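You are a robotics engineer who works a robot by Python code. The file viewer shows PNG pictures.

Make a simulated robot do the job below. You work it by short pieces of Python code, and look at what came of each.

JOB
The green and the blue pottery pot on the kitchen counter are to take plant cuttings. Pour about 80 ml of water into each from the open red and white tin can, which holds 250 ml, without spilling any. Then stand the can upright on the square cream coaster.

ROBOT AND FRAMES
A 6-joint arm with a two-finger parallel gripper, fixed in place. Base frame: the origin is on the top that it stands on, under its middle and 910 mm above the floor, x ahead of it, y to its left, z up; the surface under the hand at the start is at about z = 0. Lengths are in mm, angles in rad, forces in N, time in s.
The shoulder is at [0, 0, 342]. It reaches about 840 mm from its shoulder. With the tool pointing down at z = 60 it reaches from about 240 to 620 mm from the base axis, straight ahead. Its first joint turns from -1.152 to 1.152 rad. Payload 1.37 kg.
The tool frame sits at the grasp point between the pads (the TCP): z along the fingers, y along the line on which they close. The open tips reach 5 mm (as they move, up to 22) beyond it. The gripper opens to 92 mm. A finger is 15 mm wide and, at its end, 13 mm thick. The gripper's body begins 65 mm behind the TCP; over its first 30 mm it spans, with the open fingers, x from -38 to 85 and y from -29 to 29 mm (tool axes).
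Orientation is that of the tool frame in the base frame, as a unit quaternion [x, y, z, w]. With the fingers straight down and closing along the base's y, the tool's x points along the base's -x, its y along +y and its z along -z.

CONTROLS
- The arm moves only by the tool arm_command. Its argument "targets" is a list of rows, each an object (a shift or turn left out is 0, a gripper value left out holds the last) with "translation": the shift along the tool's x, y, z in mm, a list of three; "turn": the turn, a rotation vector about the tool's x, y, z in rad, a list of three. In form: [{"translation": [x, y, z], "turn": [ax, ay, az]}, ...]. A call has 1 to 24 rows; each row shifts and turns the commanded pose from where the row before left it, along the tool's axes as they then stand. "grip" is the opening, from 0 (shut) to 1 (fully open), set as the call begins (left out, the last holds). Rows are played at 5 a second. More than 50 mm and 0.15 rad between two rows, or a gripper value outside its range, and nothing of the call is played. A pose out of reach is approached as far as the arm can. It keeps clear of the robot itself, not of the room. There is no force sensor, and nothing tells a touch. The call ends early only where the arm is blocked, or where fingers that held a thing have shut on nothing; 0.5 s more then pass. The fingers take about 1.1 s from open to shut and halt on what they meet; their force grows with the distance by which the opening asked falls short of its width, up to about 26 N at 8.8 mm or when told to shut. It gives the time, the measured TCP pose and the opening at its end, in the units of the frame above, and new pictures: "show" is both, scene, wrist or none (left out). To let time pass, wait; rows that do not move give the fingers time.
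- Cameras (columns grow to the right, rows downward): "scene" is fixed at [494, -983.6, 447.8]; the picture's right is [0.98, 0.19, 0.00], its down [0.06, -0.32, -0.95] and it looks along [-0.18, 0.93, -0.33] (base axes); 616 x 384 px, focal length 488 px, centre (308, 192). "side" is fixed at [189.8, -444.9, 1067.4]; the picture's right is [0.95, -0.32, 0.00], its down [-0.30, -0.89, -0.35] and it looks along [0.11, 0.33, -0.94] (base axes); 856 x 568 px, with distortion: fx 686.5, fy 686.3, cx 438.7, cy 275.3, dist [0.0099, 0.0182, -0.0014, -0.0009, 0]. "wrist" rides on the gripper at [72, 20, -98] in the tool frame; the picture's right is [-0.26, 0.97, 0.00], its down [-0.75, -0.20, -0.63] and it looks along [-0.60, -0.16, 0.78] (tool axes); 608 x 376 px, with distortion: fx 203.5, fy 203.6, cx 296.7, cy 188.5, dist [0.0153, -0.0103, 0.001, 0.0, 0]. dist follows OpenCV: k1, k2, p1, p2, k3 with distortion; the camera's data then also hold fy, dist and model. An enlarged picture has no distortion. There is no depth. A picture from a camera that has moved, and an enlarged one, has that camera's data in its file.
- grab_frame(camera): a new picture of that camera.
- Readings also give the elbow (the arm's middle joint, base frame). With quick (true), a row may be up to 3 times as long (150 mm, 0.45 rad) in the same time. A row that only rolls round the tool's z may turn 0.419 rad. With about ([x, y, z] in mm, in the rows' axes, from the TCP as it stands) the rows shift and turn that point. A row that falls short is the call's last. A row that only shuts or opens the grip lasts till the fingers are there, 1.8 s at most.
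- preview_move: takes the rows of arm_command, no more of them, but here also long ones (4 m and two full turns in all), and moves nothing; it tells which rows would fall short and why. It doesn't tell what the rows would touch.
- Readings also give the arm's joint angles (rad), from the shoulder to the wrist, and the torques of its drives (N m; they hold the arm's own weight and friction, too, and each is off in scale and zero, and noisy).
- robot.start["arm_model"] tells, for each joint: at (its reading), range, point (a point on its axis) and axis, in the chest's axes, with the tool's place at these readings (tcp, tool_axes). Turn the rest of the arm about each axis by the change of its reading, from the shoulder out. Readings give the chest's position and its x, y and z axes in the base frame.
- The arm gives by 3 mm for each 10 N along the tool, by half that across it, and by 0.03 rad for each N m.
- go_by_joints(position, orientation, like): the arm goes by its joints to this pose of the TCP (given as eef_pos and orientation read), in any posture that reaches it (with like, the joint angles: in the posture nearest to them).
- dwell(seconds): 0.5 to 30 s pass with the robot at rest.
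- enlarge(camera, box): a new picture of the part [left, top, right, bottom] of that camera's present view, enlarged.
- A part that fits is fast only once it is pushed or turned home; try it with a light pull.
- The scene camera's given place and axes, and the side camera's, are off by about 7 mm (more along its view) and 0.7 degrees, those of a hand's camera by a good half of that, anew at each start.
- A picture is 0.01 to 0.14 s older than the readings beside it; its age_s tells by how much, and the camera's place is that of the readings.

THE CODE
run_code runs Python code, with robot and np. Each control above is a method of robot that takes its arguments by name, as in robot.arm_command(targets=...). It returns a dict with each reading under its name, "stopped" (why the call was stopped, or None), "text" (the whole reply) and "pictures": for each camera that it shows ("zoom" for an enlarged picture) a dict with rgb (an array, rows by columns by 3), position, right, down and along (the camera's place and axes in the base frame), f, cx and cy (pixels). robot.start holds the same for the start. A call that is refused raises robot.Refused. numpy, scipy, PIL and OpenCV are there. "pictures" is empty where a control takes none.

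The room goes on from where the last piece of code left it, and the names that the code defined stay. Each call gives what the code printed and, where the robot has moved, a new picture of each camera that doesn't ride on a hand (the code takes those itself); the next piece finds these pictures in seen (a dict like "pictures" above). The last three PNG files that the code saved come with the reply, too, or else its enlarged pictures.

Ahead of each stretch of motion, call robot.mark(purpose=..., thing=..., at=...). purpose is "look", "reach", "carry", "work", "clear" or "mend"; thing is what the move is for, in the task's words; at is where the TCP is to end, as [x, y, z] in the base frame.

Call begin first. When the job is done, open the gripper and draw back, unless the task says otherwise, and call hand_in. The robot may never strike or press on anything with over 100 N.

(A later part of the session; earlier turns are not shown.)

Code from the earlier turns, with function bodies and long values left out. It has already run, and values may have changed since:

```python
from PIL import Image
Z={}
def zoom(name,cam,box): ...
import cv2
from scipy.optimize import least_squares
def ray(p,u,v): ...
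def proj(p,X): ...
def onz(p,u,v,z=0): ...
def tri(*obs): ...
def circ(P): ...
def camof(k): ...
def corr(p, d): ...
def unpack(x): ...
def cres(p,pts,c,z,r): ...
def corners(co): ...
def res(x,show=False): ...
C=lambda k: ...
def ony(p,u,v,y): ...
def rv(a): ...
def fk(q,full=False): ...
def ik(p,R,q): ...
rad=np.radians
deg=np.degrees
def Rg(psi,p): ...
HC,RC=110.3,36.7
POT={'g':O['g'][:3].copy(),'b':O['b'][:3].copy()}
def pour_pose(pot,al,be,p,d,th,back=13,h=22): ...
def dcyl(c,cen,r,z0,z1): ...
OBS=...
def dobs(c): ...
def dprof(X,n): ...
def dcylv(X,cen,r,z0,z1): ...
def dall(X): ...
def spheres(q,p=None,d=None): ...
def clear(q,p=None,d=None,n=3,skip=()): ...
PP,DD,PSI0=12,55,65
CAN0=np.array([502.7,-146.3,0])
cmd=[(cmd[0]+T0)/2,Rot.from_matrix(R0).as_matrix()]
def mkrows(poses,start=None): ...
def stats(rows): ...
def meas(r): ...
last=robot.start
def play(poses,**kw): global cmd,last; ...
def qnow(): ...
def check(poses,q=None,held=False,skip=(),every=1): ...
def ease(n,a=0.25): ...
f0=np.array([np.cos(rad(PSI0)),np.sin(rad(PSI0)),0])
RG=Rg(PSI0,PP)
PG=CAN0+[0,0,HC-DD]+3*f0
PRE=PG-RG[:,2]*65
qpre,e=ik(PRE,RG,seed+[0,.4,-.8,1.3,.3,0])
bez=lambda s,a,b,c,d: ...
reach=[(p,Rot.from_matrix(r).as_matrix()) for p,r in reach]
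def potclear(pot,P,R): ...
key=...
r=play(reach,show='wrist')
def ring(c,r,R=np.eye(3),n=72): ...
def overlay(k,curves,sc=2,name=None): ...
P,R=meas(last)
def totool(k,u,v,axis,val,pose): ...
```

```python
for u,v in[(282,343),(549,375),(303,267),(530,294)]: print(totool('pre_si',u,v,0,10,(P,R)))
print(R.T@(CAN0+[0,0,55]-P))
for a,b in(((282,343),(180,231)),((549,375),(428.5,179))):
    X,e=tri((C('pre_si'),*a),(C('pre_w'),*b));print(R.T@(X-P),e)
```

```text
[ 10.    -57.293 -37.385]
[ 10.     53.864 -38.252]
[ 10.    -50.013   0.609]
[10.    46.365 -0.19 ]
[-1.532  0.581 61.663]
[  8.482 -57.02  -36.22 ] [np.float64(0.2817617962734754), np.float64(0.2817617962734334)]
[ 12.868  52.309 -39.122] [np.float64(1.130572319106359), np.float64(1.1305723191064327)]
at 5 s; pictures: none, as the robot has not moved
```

```python
PG=CAN0+[0,0,HC-DD-1]+5.5*f0+1.6*RG[:,1]
robot.mark(purpose='reach',thing='red and white tin can',at=PG.round(1).tolist())
a=cmd[0].copy()
r=play([(a+(PG-a)*s,RG) for s in ease(6,.4)])
r=play([(PG,RG)],grip=0,show='wrist')
Z['gr_w']=r['pictures']['wrist'];GRP=meas(r)
overlay('gr_w',[ring(CAN0,RC),ring(CAN0+[0,0,HC],RC)])
zoom('gr2_w','wrist',[200,10,440,160]);zoom('gr2_si','side',[510,215,640,350])
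```

```text
t: 6.8
eef_pos: [506.9, -140.5, 55.7]
orientation: [0.656, 0.418, 0.531, -0.338]
opening: 92.1
joint angles: [0.634, 1.543, 0.0, 1.063, 1.295, 1.491, 0.527]
joint torques: [0.18, -11.42, -1.18, -2.17, 0.65, 0.89, 0.03]
elbow: [288.7, -210.8, 323.4]
joints allow a turn about the tool's z of: [2.443, -3.491]
chest position: [-0.2, -0.4, 342.0]
chest axes: [[1.0, 0.0, 0.0], [0.0, 1.0, 0.0], [0.0, 0.0, 1.0]]
stopped None err [0.426 1.491 1.4  ] [-0.047 -0.007 -0.011]
t: 8.0
eef_pos: [506.8, -140.6, 55.7]
orientation: [0.656, 0.418, 0.53, -0.338]
opening: 71.9
joint angles: [0.634, 1.543, 0.0, 1.061, 1.295, 1.491, 0.527]
joint torques: [0.48, -11.74, -0.78, -1.67, 0.45, 0.92, 0.01]
elbow: [288.7, -210.8, 323.4]
joints allow a turn about the tool's z of: [2.443, -3.491]
chest position: [-0.2, -0.4, 342.0]
chest axes: [[1.0, 0.0, 0.0], [0.0, 1.0, 0.0], [0.0, 0.0, 1.0]]
stopped None err [0.326 1.391 1.4  ] [-0.095  0.068  0.028]
gr2_w (378, 608, 3) {'position': array([ 489.4, -223.1,  144.5]), 'right': array([ 0.852, -0.457, -0.257]), 'down': array([-0.51 , -0.61 , -0.607]), 'along': array([ 0.12 ,  0.647, -0.753]), 'f': 512.2, 'cx': 245.2, 'cy': 449.1, 'age_s': 0.013}
gr2_si (569, 856, 3) {'position': array([ 189.8, -444.9, 1067.4]), 'right': array([ 0.947, -0.321,  0.   ]), 'down': array([-0.301, -0.888, -0.346]), 'along': array([ 0.111,  0.328, -0.938]), 'f': 2888.6, 'cx': -145.5, 'cy': 253.7, 'age_s': 0.118}
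at 8 s; pictures: scene, side, gr_w_o.png, gr2_w.png, gr2_si.png
```

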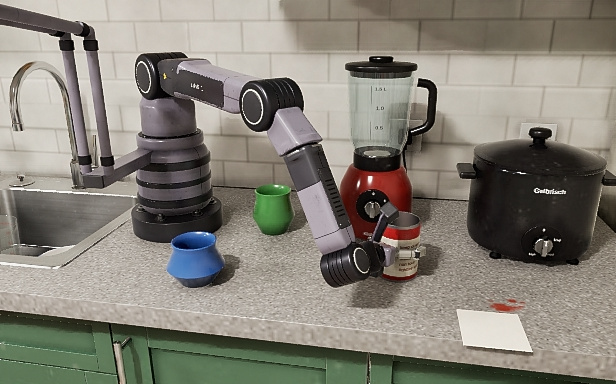

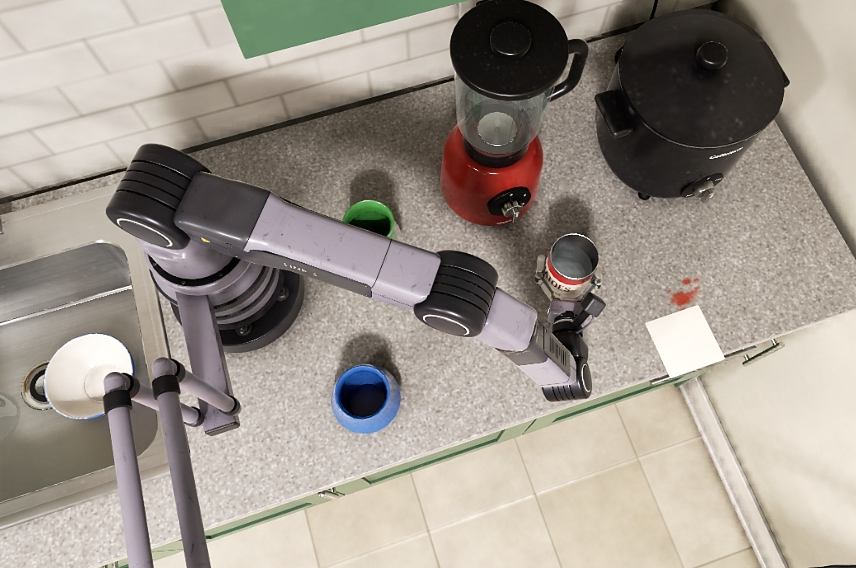

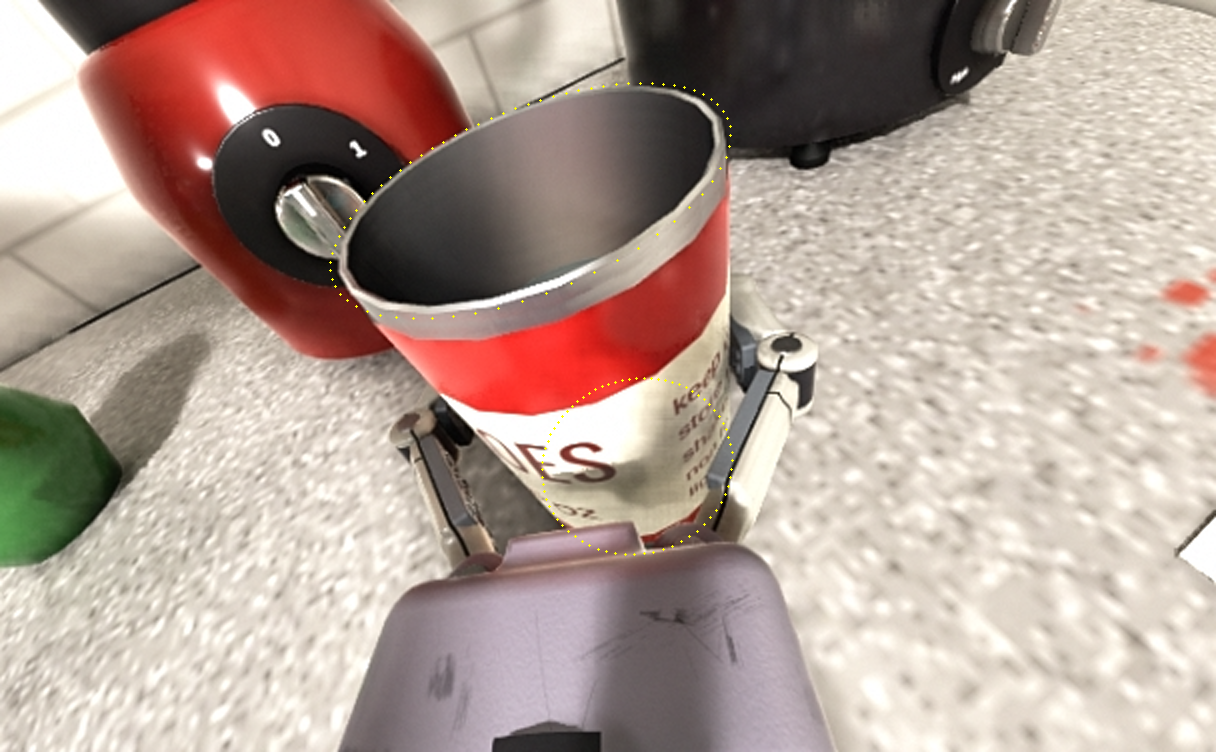

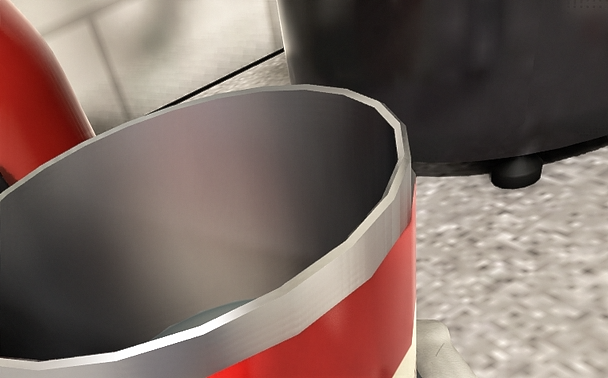

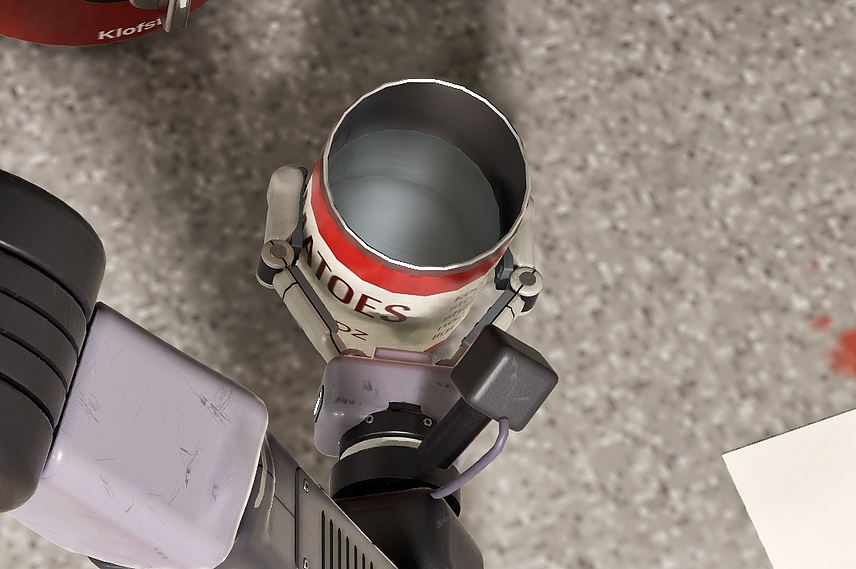

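```python
WB=[150,20,390,170]
zoom('ref_w','wrist',WB)
pts=[(324,165),(331,133),(346,111),(364,94),(386,83),(411,78),(438,79),(463,87),(487,100),(508,119),(523,146),(529,172),(528,200),(514,233),(494,250),(471,263),(444,269),(418,270),(391,263),(366,248),(345,227),(329,198)]
s=least_squares(lambda x:cres(C('gr2_si'),pts,x[:2],HC,x[2]),[502,-146,36.7]);print(s.x)
P,R=GRP
cb=R.T@(np.r_[s.x[:2],0]-P);print('can bottom in tool',cb)
CB=np.array([cb[0],0,cb[2]]);RCT=Rg(0,PP).T   # can axes in tool
def tool_from_can(base,Rc): 
    R=Rc@RCT.T;return base-R@CB,R
def can_from_tool(P,R): return P+R@CB,R@RCT
def Rz(a): return rv([0,0,rad(a)])
def uv_(al): return np.array([np.cos(rad(al)),np.sin(rad(al)),0])
def Rcan(al,be,th): return rv(np.cross([0,0,1],uv_(al))*rad(th))@Rz(al-be)
def lip_pose(lip,al,be,th):
    Rc=Rcan(al,be,th);return tool_from_can(lip-Rc@(RC*uv_(be)+[0,0,HC]),Rc)
def mid_pose(mid,al,be,th):
    Rc=Rcan(al,be,th);return tool_from_can(mid-Rc@[0,0,55],Rc)
def pour_pose2(pot,al,be,th,back,h): return lip_pose(POT[pot]+[1,-.5,0]-back*uv_(al)+[0,0,h],al,be,th)
def midof(pose):
    b,Rc=can_from_tool(*pose);return b+Rc@[0,0,55]
def vol(th,head=0,Ri=35.4,z0=1.8,H=HC):
    x=np.linspace(-Ri,Ri,2001);w=2*np.sqrt(np.maximum(Ri**2-x*x,0));t=rad(th)
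    return np.trapezoid(w*np.clip(H+head/np.cos(t)-(Ri-x)*np.tan(t)-z0,0,H-z0),x)/1e3
for th in (50,51,52,53,56,60,61,62,63,64,65,70,72,73,74,75,76): print(th,[round(vol(th,h),1) for h in(0,1,2,3)])
ALG,BE=143,52
endp=pour_pose2('g',ALG,BE,44,16,37);m1=midof(endp);m0=midof(cmd);print(m0,m1)
carry=[]
for s in ease(24,.3):
    m=bez(s,m0,m0+[0,0,70],m1+[70,-50,8],m1);k=np.clip((s-.3)/.7,0,1);k=k*k*(2-k)
    carry.append(mid_pose(m,PSI0+BE+(ALG-PSI0-BE)*s*s*(3-2*s),BE,44*k))
check(carry,held=True);stats(mkrows(carry));print(robot.preview_move(targets=mkrows(carry))['text'])
```

```text
ref_w (378, 608, 3) {'position': array([ 489.4, -223.1,  144.5]), 'right': array([ 0.852, -0.457, -0.257]), 'down': array([-0.51 , -0.61 , -0.607]), 'along': array([ 0.12 ,  0.647, -0.753]), 'f': 512.8, 'cx': 371.2, 'cy': 424.1, 'age_s': 0.013}
[ 503.755 -146.461   36.626]
can bottom in tool [-55.844  -0.265   5.238]
50 [np.float64(261.1), np.float64(267.2), np.float64(273.3), np.float64(279.3)]
51 [np.float64(255.0), np.float64(261.3), np.float64(267.5), np.float64(273.7)]
52 [np.float64(248.8), np.float64(255.2), np.float64(261.5), np.float64(267.8)]
53 [np.float64(242.2), np.float64(248.7), np.float64(255.2), np.float64(261.7)]
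56 [np.float64(220.5), np.float64(227.6), np.float64(234.6), np.float64(241.5)]
60 [np.float64(187.2), np.float64(194.6), np.float64(202.1), np.float64(209.6)]
61 [np.float64(178.6), np.float64(186.0), np.float64(193.5), np.float64(201.0)]
62 [np.float64(170.1), np.float64(177.5), np.float64(184.9), np.float64(192.4)]
63 [np.float64(161.6), np.float64(168.9), np.float64(176.3), np.float64(183.8)]
64 [np.float64(153.1), np.float64(160.4), np.float64(167.8), np.float64(175.3)]
65 [np.float64(144.8), np.float64(152.0), np.float64(159.3), np.float64(166.7)]
70 [np.float64(105.0), np.float64(111.7), np.float64(118.6), np.float64(125.6)]
72 [np.float64(90.1), np.float64(96.6), np.float64(103.2), np.float64(110.0)]
73 [np.float64(83.0), np.float64(89.3), np.float64(95.8), np.float64(102.4)]
74 [np.float64(76.0), np.float64(82.1), np.float64(88.5), np.float64(95.0)]
75 [np.float64(69.2), np.float64(75.2), np.float64(81.4), np.float64(87.8)]
76 [np.float64(62.6), np.float64(68.4), np.float64(74.5), np.float64(80.7)]
[ 503.733 -147.871   53.587] [292.314 -39.863 117.794]
0 [ 506. -142.   55.] [0.63 1.54 1.06 1.29 1.49 0.53]  [(0, 'can-table'), (55, 'tip-blknob'), (80, 'tip-blbase')]
1 [ 506. -142.   56.] [0.63 1.54 1.06 1.29 1.49 0.53]  [(0, 'can-table'), (55, 'tip-blknob'), (80, 'tip-blbase')]
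2 [ 506. -142.   59.] [0.63 1.53 1.08 1.29 1.49 0.53]  [(3, 'can-table'), (54, 'tip-blknob'), (80, 'tip-blbase')]
3 [ 505. -142.   65.] [0.64 1.51 1.1  1.29 1.49 0.52]  [(9, 'can-table'), (54, 'tip-blknob'), (80, 'tip-blbase')]
4 [ 503. -140.   72.] [0.64 1.49 1.12 1.28 1.49 0.52]  [(16, 'can-table'), (53, 'tip-blknob'), (79, 'tip-blbase')]
5 [ 498. -138.   81.] [0.64 1.46 1.16 1.27 1.5  0.5 ]  [(25, 'can-table'), (50, 'tip-blknob'), (77, 'tip-blbase')]
6 [ 490. -135.   89.] [0.64 1.43 1.21 1.25 1.51 0.49]  [(33, 'can-table'), (48, 'tip-blknob'), (73, 'can-blbase')]
7 [ 481. -131.   96.] [0.64 1.4  1.26 1.23 1.51 0.46]  [(41, 'can-table'), (42, 'can-blknob'), (67, 'can-blbase')]
8 [ 469. -126.  103.] [0.64 1.37 1.31 1.2  1.52 0.44]  [(34, 'can-blknob'), (47, 'can-table'), (60, 'can-blbase')]
9 [ 456. -120.  108.] [0.64 1.34 1.37 1.16 1.51 0.39]  [(26, 'can-blknob'), (51, 'can-table'), (52, 'can-blbase')]
10 [ 441. -113.  112.] [0.64 1.31 1.44 1.12 1.49 0.32]  [(20, 'can-blknob'), (46, 'can-blbase'), (54, 'can-table')]
11 [ 425. -106.  115.] [0.64 1.27 1.51 1.09 1.45 0.24]  [(16, 'can-blknob'), (38, 'can-blbase'), (52, 'can-bljar')]
12 [409. -98. 118.] [0.64 1.22 1.6  1.06 1.4  0.15]  [(17, 'can-blknob'), (34, 'can-blbase'), (47, 'can-bljar')]
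13 [392. -90. 119.] [0.64 1.18 1.69 1.04 1.34 0.04]  [(21, 'can-blknob'), (31, 'can-blbase'), (44, 'can-bljar')]
14 [375. -82. 120.] [ 0.64  1.14  1.78  1.04  1.27 -0.08]  [(26, 'can-blknob'), (31, 'can-blbase'), (45, 'can-bljar')]
15 [358. -73. 120.] [ 0.64  1.1   1.88  1.04  1.2  -0.2 ]  [(32, 'can-blknob'), (34, 'can-blbase'), (49, 'can-bljar')]
16 [342. -64. 120.] [ 0.64  1.07  1.97  1.07  1.13 -0.34]  [(36, 'tip-blbase'), (40, 'can-blknob'), (53, 'can-table')]
17 [327. -55. 119.] [ 0.64  1.04  2.06  1.11  1.06 -0.49]  [(37, 'tip-blbase'), (38, 'tip-g'), (48, 'can-blknob')]
18 [314. -48. 118.] [ 0.64  1.02  2.14  1.17  1.   -0.63]  [(25, 'tip-g'), (39, 'tip-blbase'), (51, 'can-table')]
19 [304. -41. 117.] [ 0.65  1.01  2.2   1.22  0.96 -0.74]  [(16, 'tip-g'), (42, 'tip-blbase'), (51, 'can-table')]
20 [298. -37. 116.] [ 0.65  1.01  2.24  1.27  0.94 -0.82]  [(10, 'tip-g'), (45, 'tip-blbase'), (50, 'can-table')]
21 [294. -35. 116.] [ 0.65  1.    2.27  1.29  0.93 -0.87]  [(7, 'tip-g'), (46, 'can-blbase'), (50, 'can-table')]
22 [293. -34. 116.] [ 0.65  1.    2.27  1.3   0.92 -0.89]  [(6, 'tip-g'), (46, 'can-blbase'), (50, 'can-table')]
23 [293. -34. 116.] [ 0.65  1.    2.28  1.31  0.92 -0.89]  [(6, 'tip-g'), (46, 'can-blbase'), (50, 'can-table')]
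mm [0, 1, 3, 6, 8, 10, 12, 13, 14, 15, 17, 17, 18, 19, 19, 19, 19, 18, 15, 12, 8, 4, 2, 0] 
rad [0.0, 0.0, 0.001, 0.003, 0.008, 0.015, 0.023, 0.029, 0.034, 0.041, 0.054, 0.066, 0.076, 0.084, 0.089, 0.092, 0.092, 0.086, 0.072, 0.053, 0.034, 0.018, 0.007, 0.001]
every row is in reach
at 8 s; pictures: scene, side, ref_w.png
```

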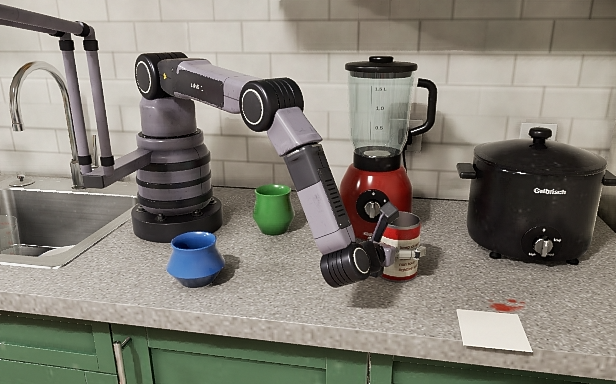

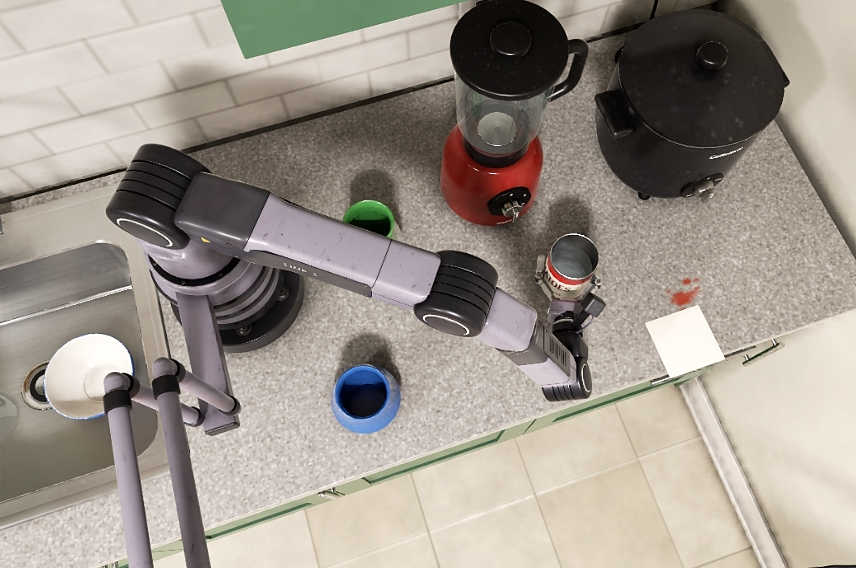

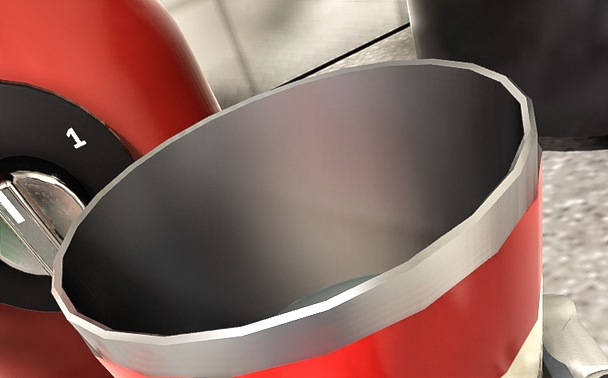

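```python
def potclear(pot,P,R):
    b,Rc=can_from_tool(P,R)
    X=[b+Rc@[RC*np.cos(a),RC*np.sin(a),z] for z in np.linspace(0,HC,38) for a in np.arange(0,6.28,np.pi/16)]
    Fp=[P+R@[x,s*y,z] for s in(-1,1) for x in(-8,0,8) for y,z in[(37,14),(47,14),(49,0),(49,-15),(53,-25),(53,-33),(40,-50),(28,-65)]]
    return dprof(np.array(X),pot).min().round(1),dprof(np.array(Fp),pot).min().round(1)
for al,be in((143,52),(138,46),(134,46),(134,42)):
    for th,b,h in((43,19,39),(50,16,32),(56,16,26),(63,15,22),(66,15,21)):
        ps_=pour_pose2('g',al,be,th,b,h);q,e=ik(*ps_,[.65,1,2.3,1.3,.9,-.9]);print(al,be,th,potclear('g',*ps_),q.round(2),clear(q,PP,DD,skip=('g','table')))
```

```text
143 52 43 (np.float64(11.9), np.float64(6.1)) [ 0.65  1.    2.26  1.28  0.93 -0.85] [(46, 'can-blbase'), (62, 'tip-bljar'), (72, 'can-blknob')]
143 52 50 (np.float64(9.7), np.float64(8.8)) [ 0.65  0.98  2.32  1.4   0.9  -1.05] [(45, 'can-blbase'), (63, 'tip-bljar'), (71, 'can-blknob')]
143 52 56 (np.float64(8.7), np.float64(12.2)) [ 0.65  0.97  2.37  1.52  0.88 -1.23] [(45, 'can-blbase'), (63, 'tip-bljar'), (69, 'can-blknob')]
143 52 63 (np.float64(8.8), np.float64(15.6)) [ 0.65  0.95  2.43  1.65  0.88 -1.44] [(44, 'can-blbase'), (64, 'tip-bljar'), (68, 'can-blknob')]
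143 52 66 (np.float64(9.5), np.float64(17.5)) [ 0.65  0.95  2.46  1.71  0.89 -1.54] [(44, 'can-blbase'), (65, 'tip-bljar'), (69, 'can-blknob')]
138 46 43 (np.float64(11.8), np.float64(8.4)) [ 0.65  0.97  2.28  1.27  0.87 -0.8 ] [(52, 'tip-blbase'), (68, 'tip-bljar'), (79, 'can-blknob')]
138 46 50 (np.float64(9.5), np.float64(11.2)) [ 0.64  0.95  2.34  1.42  0.83 -1.01] [(53, 'tip-blbase'), (69, 'tip-bljar'), (76, 'elbow-cab')]
138 46 56 (np.float64(8.6), np.float64(14.6)) [ 0.64  0.93  2.39  1.55  0.8  -1.2 ] [(53, 'tip-blbase'), (69, 'tip-bljar'), (71, 'elbow-cab')]
138 46 63 (np.float64(8.7), np.float64(17.8)) [ 0.63  0.91  2.46  1.72  0.81 -1.44] [(54, 'tip-blbase'), (64, 'elbow-cab'), (69, 'tip-bljar')]
138 46 66 (np.float64(9.4), np.float64(19.6)) [ 0.63  0.9   2.49  1.8   0.81 -1.53] [(55, 'tip-blbase'), (61, 'elbow-cab'), (70, 'tip-bljar')]
134 46 43 (np.float64(11.7), np.float64(8.4)) [ 0.68  0.97  2.31  1.34  0.87 -0.85] [(58, 'tip-blbase'), (75, 'tip-bljar'), (84, 'can-blknob')]
134 46 50 (np.float64(9.5), np.float64(11.2)) [ 0.67  0.95  2.38  1.49  0.83 -1.06] [(59, 'tip-blbase'), (75, 'tip-bljar'), (83, 'can-blknob')]
134 46 56 (np.float64(8.6), np.float64(14.5)) [ 0.66  0.93  2.43  1.63  0.81 -1.25] [(59, 'tip-blbase'), (75, 'tip-bljar'), (78, 'elbow-cab')]
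134 46 63 (np.float64(8.6), np.float64(17.8)) [ 0.65  0.92  2.5   1.8   0.82 -1.49] [(60, 'tip-blbase'), (71, 'elbow-cab'), (75, 'tip-bljar')]
134 46 66 (np.float64(9.4), np.float64(19.6)) [ 0.65  0.91  2.52  1.88  0.84 -1.58] [(60, 'tip-blbase'), (68, 'elbow-cab'), (75, 'tip-bljar')]
134 42 43 (np.float64(11.8), np.float64(10.3)) [ 0.65  0.95  2.29  1.27  0.83 -0.77] [(57, 'tip-blbase'), (74, 'tip-bljar'), (80, 'elbow-cab')]
134 42 50 (np.float64(9.6), np.float64(12.9)) [ 0.64  0.92  2.36  1.43  0.78 -0.99] [(58, 'tip-blbase'), (70, 'elbow-cab'), (74, 'tip-bljar')]
134 42 56 (np.float64(8.7), np.float64(16.5)) [ 0.63  0.91  2.42  1.59  0.75 -1.19] [(58, 'tip-blbase'), (64, 'elbow-cab'), (74, 'tip-bljar')]
134 42 63 (np.float64(8.7), np.float64(19.6)) [ 0.62  0.88  2.49  1.78  0.75 -1.43] [(55, 'elbow-cab'), (58, 'tip-blbase'), (74, 'tip-bljar')]
134 42 66 (np.float64(9.4), np.float64(20.7)) [ 0.62  0.87  2.52  1.87  0.77 -1.54] [(52, 'elbow-cab'), (59, 'tip-blbase'), (74, 'tip-bljar')]
at 8 s; pictures: none, as the robot has not moved
```

```python
ALG,BE=138,44
endp=pour_pose2('g',ALG,BE,43,19,40);m1=midof(endp);m0=midof(cmd)
carry=[]
for s in ease(24,.28):
    m=bez(s,m0,m0+[0,0,70],m1+[60,-85,10],m1);k=np.clip((s-.3)/.7,0,1);k=k*k*(2-k)
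    carry.append(mid_pose(m,PSI0+BE+(ALG-PSI0-BE)*s*s*(3-2*s),BE,43*k))
q=qnow();mn=[]
for ps_ in carry[4:]:
    q,e=ik(*ps_,q);mn+=clear(q,PP,DD,skip=('table','g'))
print(sorted(mn)[:3]);pv=robot.preview_move(targets=mkrows(carry))['text'];print(pv)
assert min(mn)[0]>20 and 'every row' in pv
robot.mark(purpose='carry',thing='red and white tin can to the green pot',at=endp[0].round(1).tolist())
r=play(carry,show='wrist')
Z['g0_w']=r['pictures']['wrist']
overlay('g0_w',[ring(POT['g'],40.3)])
zoom('g1_w','wrist',WB)
```

```text
[(34, 'can-blknob'), (35, 'can-blknob'), (36, 'can-blknob')]
every row is in reach
t: 13.0
eef_pos: [289.5, -40.8, 116.9]
orientation: [0.49, 0.759, 0.405, -0.144]
opening: 71.9
joint angles: [0.634, 0.96, 0.0, 2.269, 1.237, 0.857, -0.763]
joint torques: [0.15, -7.82, -0.74, 0.61, -0.01, 1.3, -0.06]
elbow: [251.7, -182.5, 523.0]
joints allow a turn about the tool's z of: [3.665, -2.094]
chest position: [-0.2, -0.4, 342.0]
chest axes: [[1.0, 0.0, 0.0], [0.0, 1.0, 0.0], [0.0, 0.0, 1.0]]
stopped None err [-0.484  0.379 -0.104] [ 0.097  0.057 -0.088]
g1_w (378, 608, 3) {'position': array([255.5, -66.4, 232.7]), 'right': array([0.955, 0.021, 0.295]), 'down': array([ 0.073, -0.983, -0.166]), 'along': array([ 0.287,  0.18 , -0.941]), 'f': 512.8, 'cx': 371.2, 'cy': 424.1, 'age_s': 0.021}
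at 14 s; pictures: scene, side, g0_w_o.png, g1_w.png
```

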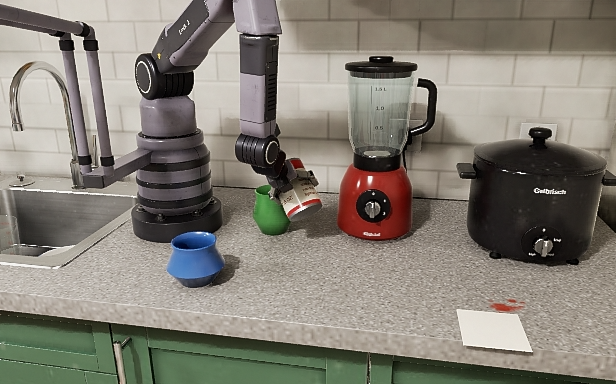

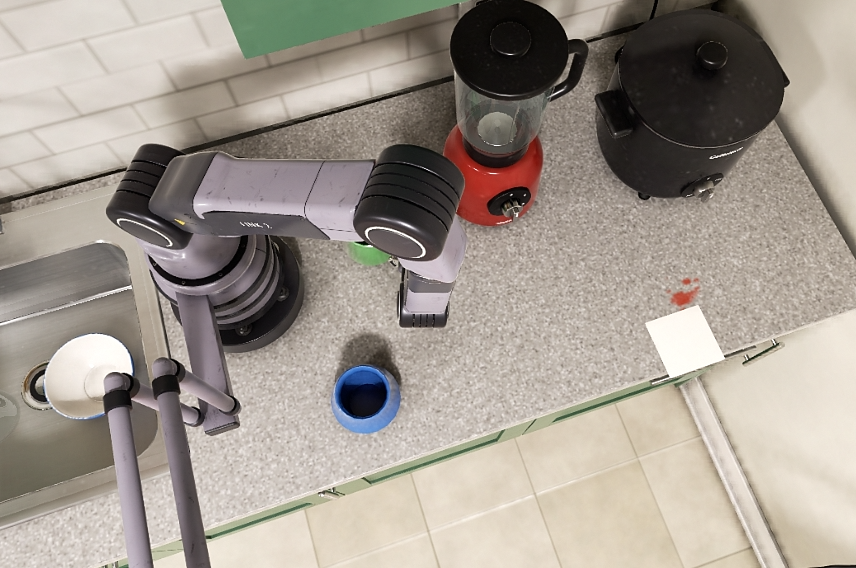

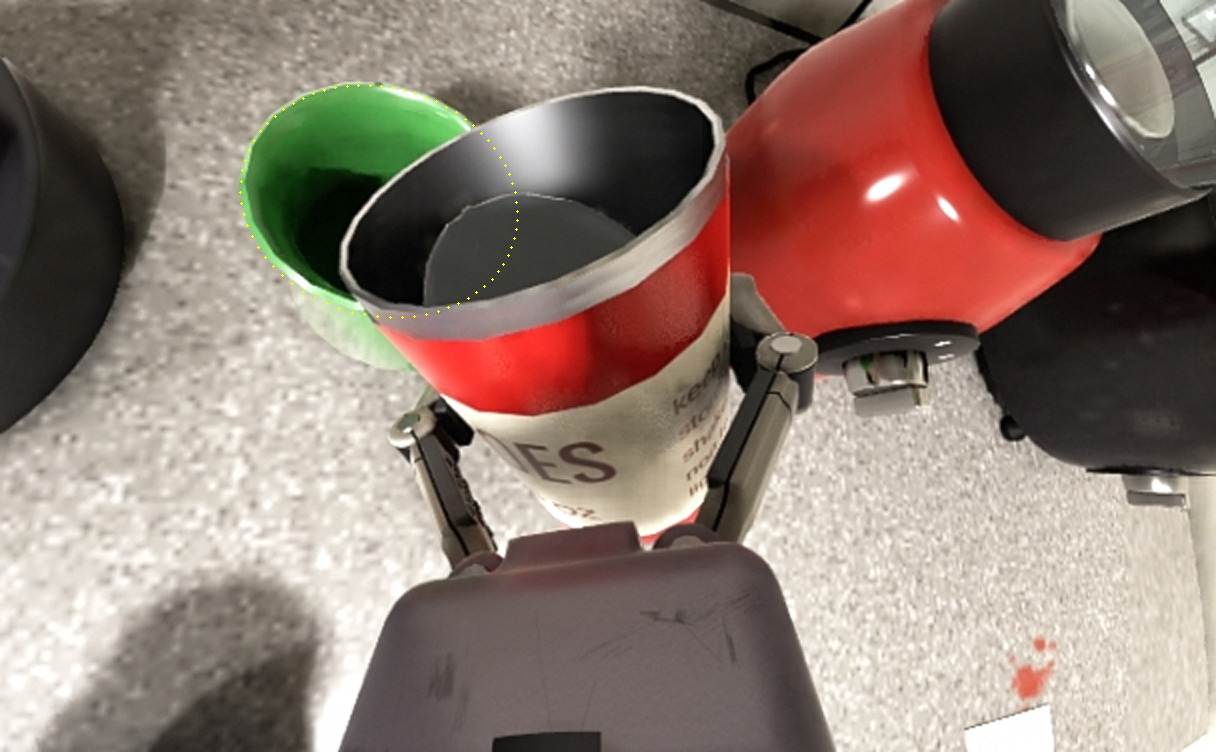

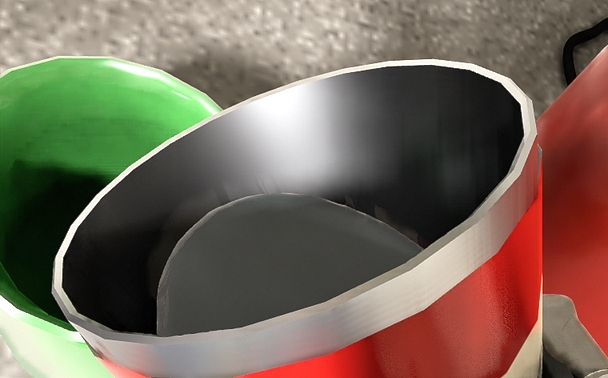

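```python
rimw=[(52,288),(54,259),(69,228),(92,198),(121,172),(154,147),(186,127),(221,110),(256,95),(293,82),(329,72),(365,64),(402,60),(437,59),(474,63),(507,76),(531,100),(538,134)]
def curve_res(p,X,pts):
    Cc=proj(p,X);out=[]
    for q in pts:
        q=np.array(q,float);i=np.clip(np.argmin(((Cc-q)**2).sum(1)),1,len(Cc)-2);t=Cc[i+1]-Cc[i-1];t/=np.linalg.norm(t);out.append(t[0]*(q-Cc[i])[1]-t[1]*(q-Cc[i])[0])
    return np.array(out)
def camM(p): return np.c_[p['right'],p['down'],p['along']]
pr=C('ref_w');AXC=camM(pr).T@Rz(PSI0)   # can axes in camera frame (can stood upright then)
p1=C('g1_w');M=camM(p1);Rc=M@AXC
b,_=can_from_tool(*meas(last));c0=b+Rc@[0,0,HC]
s=least_squares(lambda c:curve_res(p1,ring(c,36.8,Rc,720),rimw),c0);print(s.x,c0,s.fun.round(1))
TOPC=M.T@(s.x-p1['position'])
inn=[(63,285),(64,258),(79,229),(101,201),(129,176),(161,152),(330,77),(402,65),(436,65),(468,69),(498,82),(519,104),(525,136)]
s2=least_squares(lambda r:curve_res(p1,ring(s.x,r[0],Rc,720),inn),[35.]);print('inner r',s2.x)
RI=35.5
def gauge(k,pts):
    p=C(k);M=camM(p);Rc=M@AXC;top=p['position']+M@TOPC;zs=[]
    for u,v in pts:
        o,d=ray(p,u,v);o2=Rc.T@(o-top);d2=Rc.T@d
        A=d2[:2]@d2[:2];B=o2[:2]@d2[:2];t=(-B+np.sqrt(B*B-A*(o2[:2]@o2[:2]-RI*RI)))/A;zs.append((o+t*d)[2])
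    th=deg(np.arccos(Rc[2,2]));hd=np.array(zs)-(top[2]-RI*np.sin(rad(th)))
    print('tilt',round(th,2),'head',hd.round(1),'vol',round(vol(th,np.median(hd)),1));return th,hd
gauge('g1_w',[(157,310),(160,280),(172,250),(190,229),(212,211),(240,198),(267,194),(299,194),(334,202),(372,217),(412,241)]);
```

```text
[261.214 -18.831 159.151] [261.44  -21.617 160.114] [-1.8 -0.5  0.2  1.6  1.3  2.   2.3  1.2  0.8  0.3 -0.3 -0.2 -1.1 -1.3 -1.2 -2.  -1.   3.3]
inner r [34.942]
tilt 42.86 head [-10.6 -10.4 -10.5 -10.9 -10.8 -10.7 -10.8 -10.6 -10.7 -10.6 -10.6] vol 240.7
at 14 s; pictures: none, as the robot has not moved
```

```python
zoom('g2_w','wrist',[165,60,295,165]);zoom('g3_w','wrist',[250,35,375,150])
for k in('g2_w','g3_w'):
    im=(255*(Z[k]['rgb']/255.)**.6).astype(np.uint8);Image.fromarray(cv2.resize(im,None,fx=2,fy=2,interpolation=cv2.INTER_CUBIC)).save(k+'.png')
zoom('g2_sc','scene',[240,145,340,240]);
```

```text
g2_w (378, 608, 3) {'position': array([255.5, -66.5, 232.6]), 'right': array([0.955, 0.021, 0.295]), 'down': array([ 0.073, -0.983, -0.166]), 'along': array([ 0.287,  0.18 , -0.941]), 'f': 734.4, 'cx': 543.6, 'cy': 462.1, 'age_s': 0.017}
g3_w (378, 608, 3) {'position': array([255.5, -66.5, 232.6]), 'right': array([0.955, 0.021, 0.295]), 'down': array([ 0.073, -0.983, -0.166]), 'along': array([ 0.287,  0.18 , -0.941]), 'f': 671.1, 'cx': 252.1, 'cy': 504.2, 'age_s': 0.017}
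g2_sc (384, 616, 3) {'position': array([ 494. , -983.6,  447.8]), 'right': array([0.982, 0.19 , 0.   ]), 'down': array([ 0.062, -0.319, -0.946]), 'along': array([-0.18 ,  0.928, -0.325]), 'f': 1974.7, 'cx': 380.8, 'cy': 190.0, 'age_s': 0.085}
at 14 s; pictures: g2_w.png, g3_w.png, g2_sc.png
```

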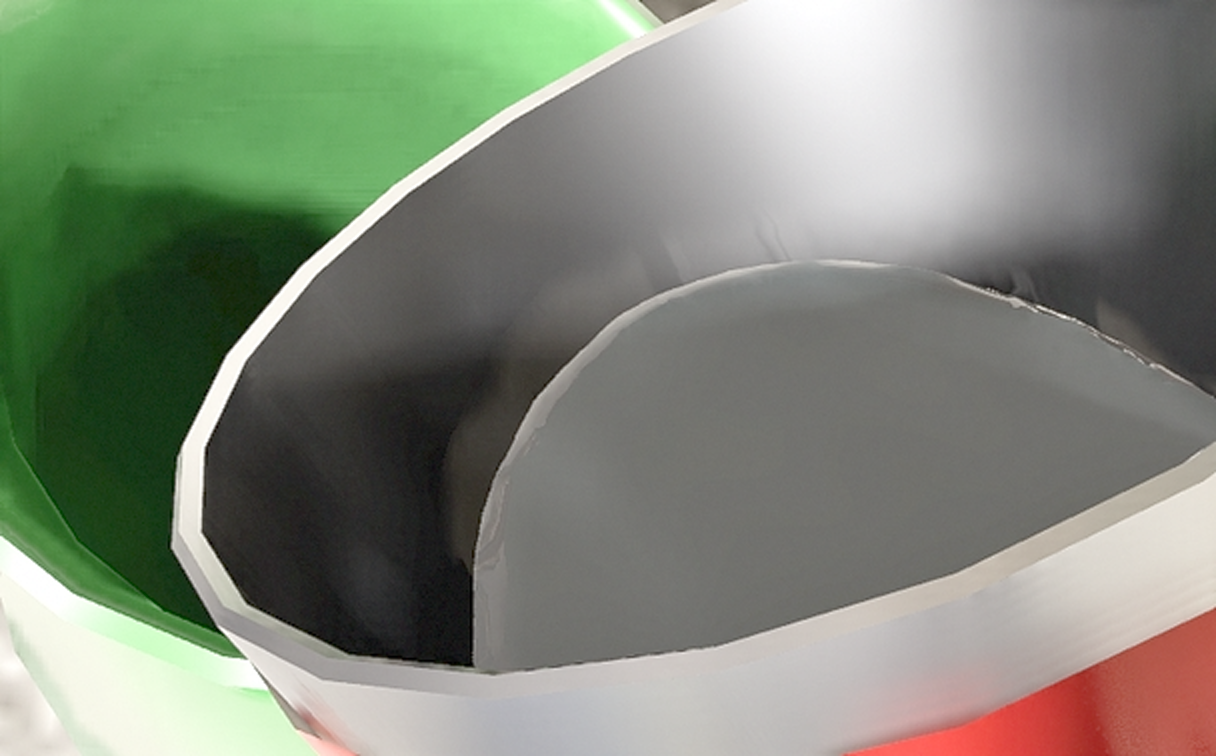

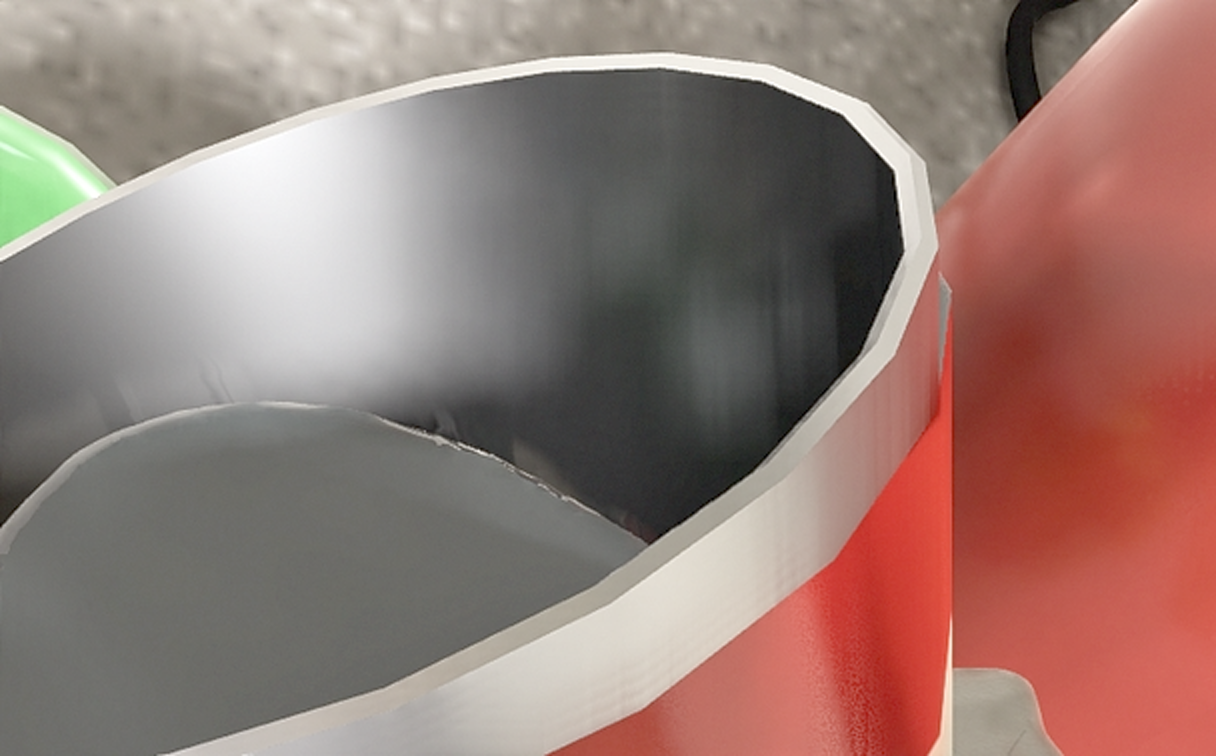

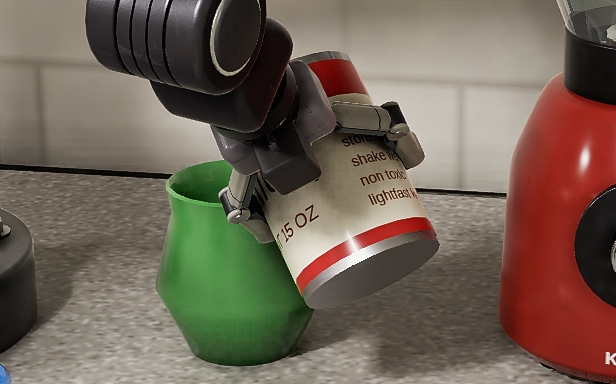

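```python
i2=np.array([(640,50),(516,118),(408,194),(318,274),(246,359),(205,447),(203,532),(247,603),(345,654),(500,673),(712,649),(955,573)])/2
i3=np.array([(318,122),(434,92),(550,73),(662,69),(763,82),(843,114),(895,169),(903,251),(862,353),(758,468),(597,585),(386,688)])/2
M=camM(C('g2_w'));Rc=M@AXC
for free in(0,1):
    f=lambda x:np.r_[curve_res(C('g2_w'),ring(x[:3],35.3,Rc@rv([x[3],x[4],0]),720),i2),curve_res(C('g3_w'),ring(x[:3],35.3,Rc@rv([x[3],x[4],0]),720),i3),x[3:]*(1 if free else 1e5)]
    s3=least_squares(f,np.r_[s.x,0,0]);print(s3.x,s3.fun.round(1))
    if not free: TOPC=M.T@(s3.x[:3]-C('g2_w')['position'])
RI=35.1
w2=np.array([(473,620),(480,520),(503,457),(540,393),(612,321),(690,282),(770,263),(850,261),(940,273),(1020,298),(1150,358)])/2
th,hd=gauge('g2_w',w2)
for Ri,z0 in((35.4,1.8),(35.1,1.5),(35.7,1.2)): print(Ri,vol(th,np.median(hd),Ri,z0))
print('level depth below rim',-np.median(hd)/np.cos(rad(th))+RI*np.tan(rad(th)))
th,hd=gauge('ref_w',[(290,306),(308,294),(330,284),(355,277),(378,274)])
b,Rc2=can_from_tool(*meas(last));overlay('g2_sc',[ring(b,RC,Rc2),ring(b+Rc2@[0,0,HC],RC,Rc2)])
```

```text
[261.423 -19.196 158.905   0.     -0.   ] [ 0.7  1.4  1.3  1.3  2.1  1.2 -0.6 -1.6 -1.2 -0.5  0.3 -0.3 -0.6 -1.1 -1.1 -1.5 -1.3 -0.7  0.3 -0.2  1.4  1.   1.1  0.4  0.  -0. ]
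[261.483 -19.138 158.876   0.006  -0.   ] [ 0.1  0.5  0.  -0.1  0.7  0.2 -0.6 -0.5  0.1  0.5  0.7 -0.7 -0.5 -0.6 -0.3 -0.3  0.   0.6  0.8 -0.9  0.1 -0.3  0.1  0.1  0.  -0. ]
tilt 42.85 head [ -9.9  -9.9 -10.1 -10.2 -10.2 -10.2 -10.2 -10.1 -10.  -10.   -9.7] vol 243.5
35.4 243.496265059869
35.1 241.62501770759442
35.7 248.92880255576185
level depth below rim 46.37149512522617
code23:22: RuntimeWarning: invalid value encountered in arccos
  th=deg(np.arccos(Rc[2,2]));hd=np.array(zs)-(top[2]-RI*np.sin(rad(th)))
tilt nan head [nan nan nan nan nan] vol nan
at 14 s; pictures: g2_sc_o.png
```

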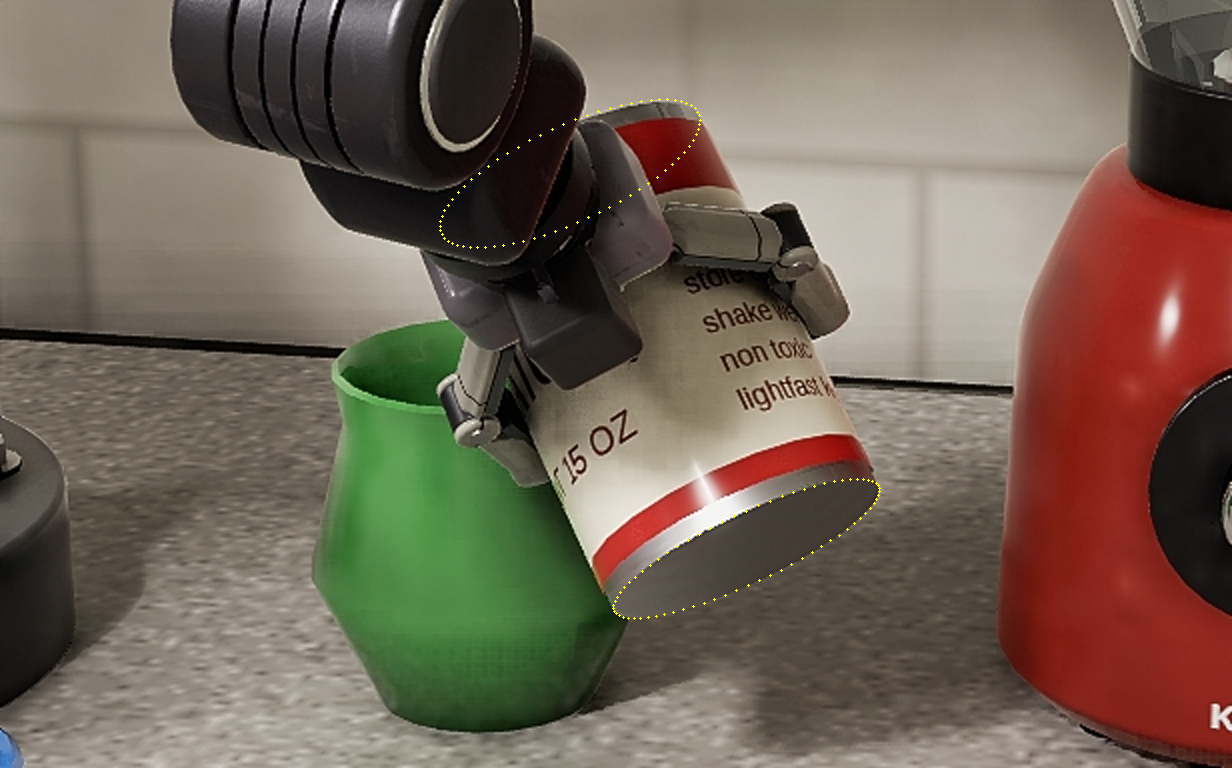

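```python
hof=lambda th:np.interp(th,[30,43,50,56,63,70,76],[50,40,32,26.5,22,19,17])
bof=lambda th:np.interp(th,[43,50,63,76],[19,16,15,14])
from scipy.interpolate import PchipInterpolator as PC
ths=PC([0,1,3,6,12,19,22,24],[43,43.7,47,51.5,56.2,61.3,62.6,62.8])(np.arange(1,25))
pour=[pour_pose2('g',ALG,BE,t,bof(t),hof(t)) for t in ths]
print(np.min([potclear('g',*p_) for p_ in pour],0));pv=robot.preview_move(targets=mkrows(pour))['text'];assert 'every row' in pv
robot.mark(purpose='work',thing='pour water from the tin can into the green pot',at=pour[-1][0].round(1).tolist())
r=play(pour)
def wz(k,box=[120,35,320,165]):
    r=robot.enlarge(camera='wrist',box=box);Z[k]=r['pictures']['zoom'];print(k,r.get('t'),r['text'][:80])
    im=(255*(Z[k]['rgb']/255.)**.65).astype(np.uint8);Image.fromarray(cv2.resize(im,None,fx=2,fy=2,interpolation=cv2.INTER_CUBIC)).save(k+'.png')
wz('gp1_w')
```

```text
[8.7 9.5]
t: 18.5
eef_pos: [289.7, -40.1, 120.9]
orientation: [0.447, 0.813, 0.373, 0.014]
opening: 71.9
joint angles: [0.613, 0.894, 0.0, 2.456, 1.712, 0.771, -1.403]
joint torques: [0.5, -7.69, -0.59, 0.37, -0.4, 1.25, 0.04]
elbow: [244.7, -172.9, 542.3]
joints allow a turn about the tool's z of: [4.363, -1.571]
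chest position: [-0.2, -0.4, 342.0]
chest axes: [[1.0, 0.0, 0.0], [0.0, 1.0, 0.0], [0.0, 0.0, 1.0]]
stopped None err [0.792 0.111 0.152] [-0.142 -0.153 -0.116]
gp1_w None 2.90 times; it has an f, cx and cy of its own
at 19 s; pictures: scene, side, gp1_w.png
```

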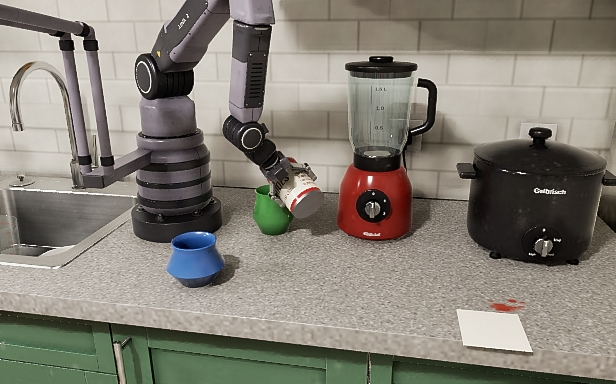

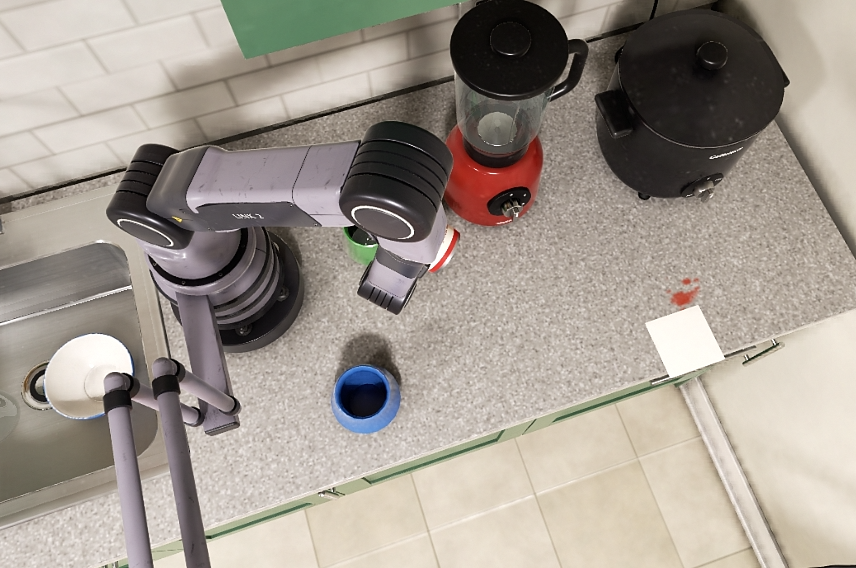

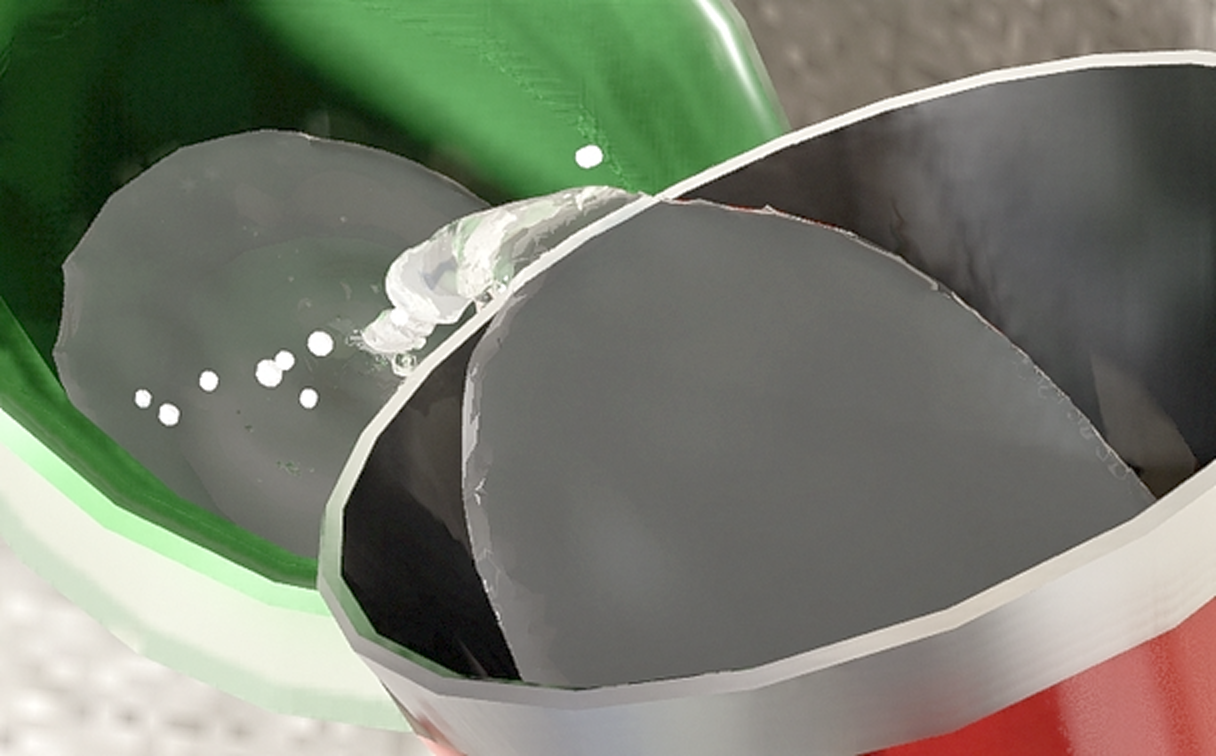

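```python
wz('gp2_w')
gauge('gp1_w',np.array([(510,650),(478,565),(463,480),(463,400),(475,340),(700,200),(770,209),(850,233),(940,285),(1010,342),(1100,432)])/2);
```

```text
gp2_w None 2.90 times; it has an f, cx and cy of its own
tilt 62.85 head [3.2 3.4 2.8 2.2 1.8 1.2 1.6 2.4 3.  3.2 3.4] vol 183.8
at 22 s; pictures: gp2_w.png
```

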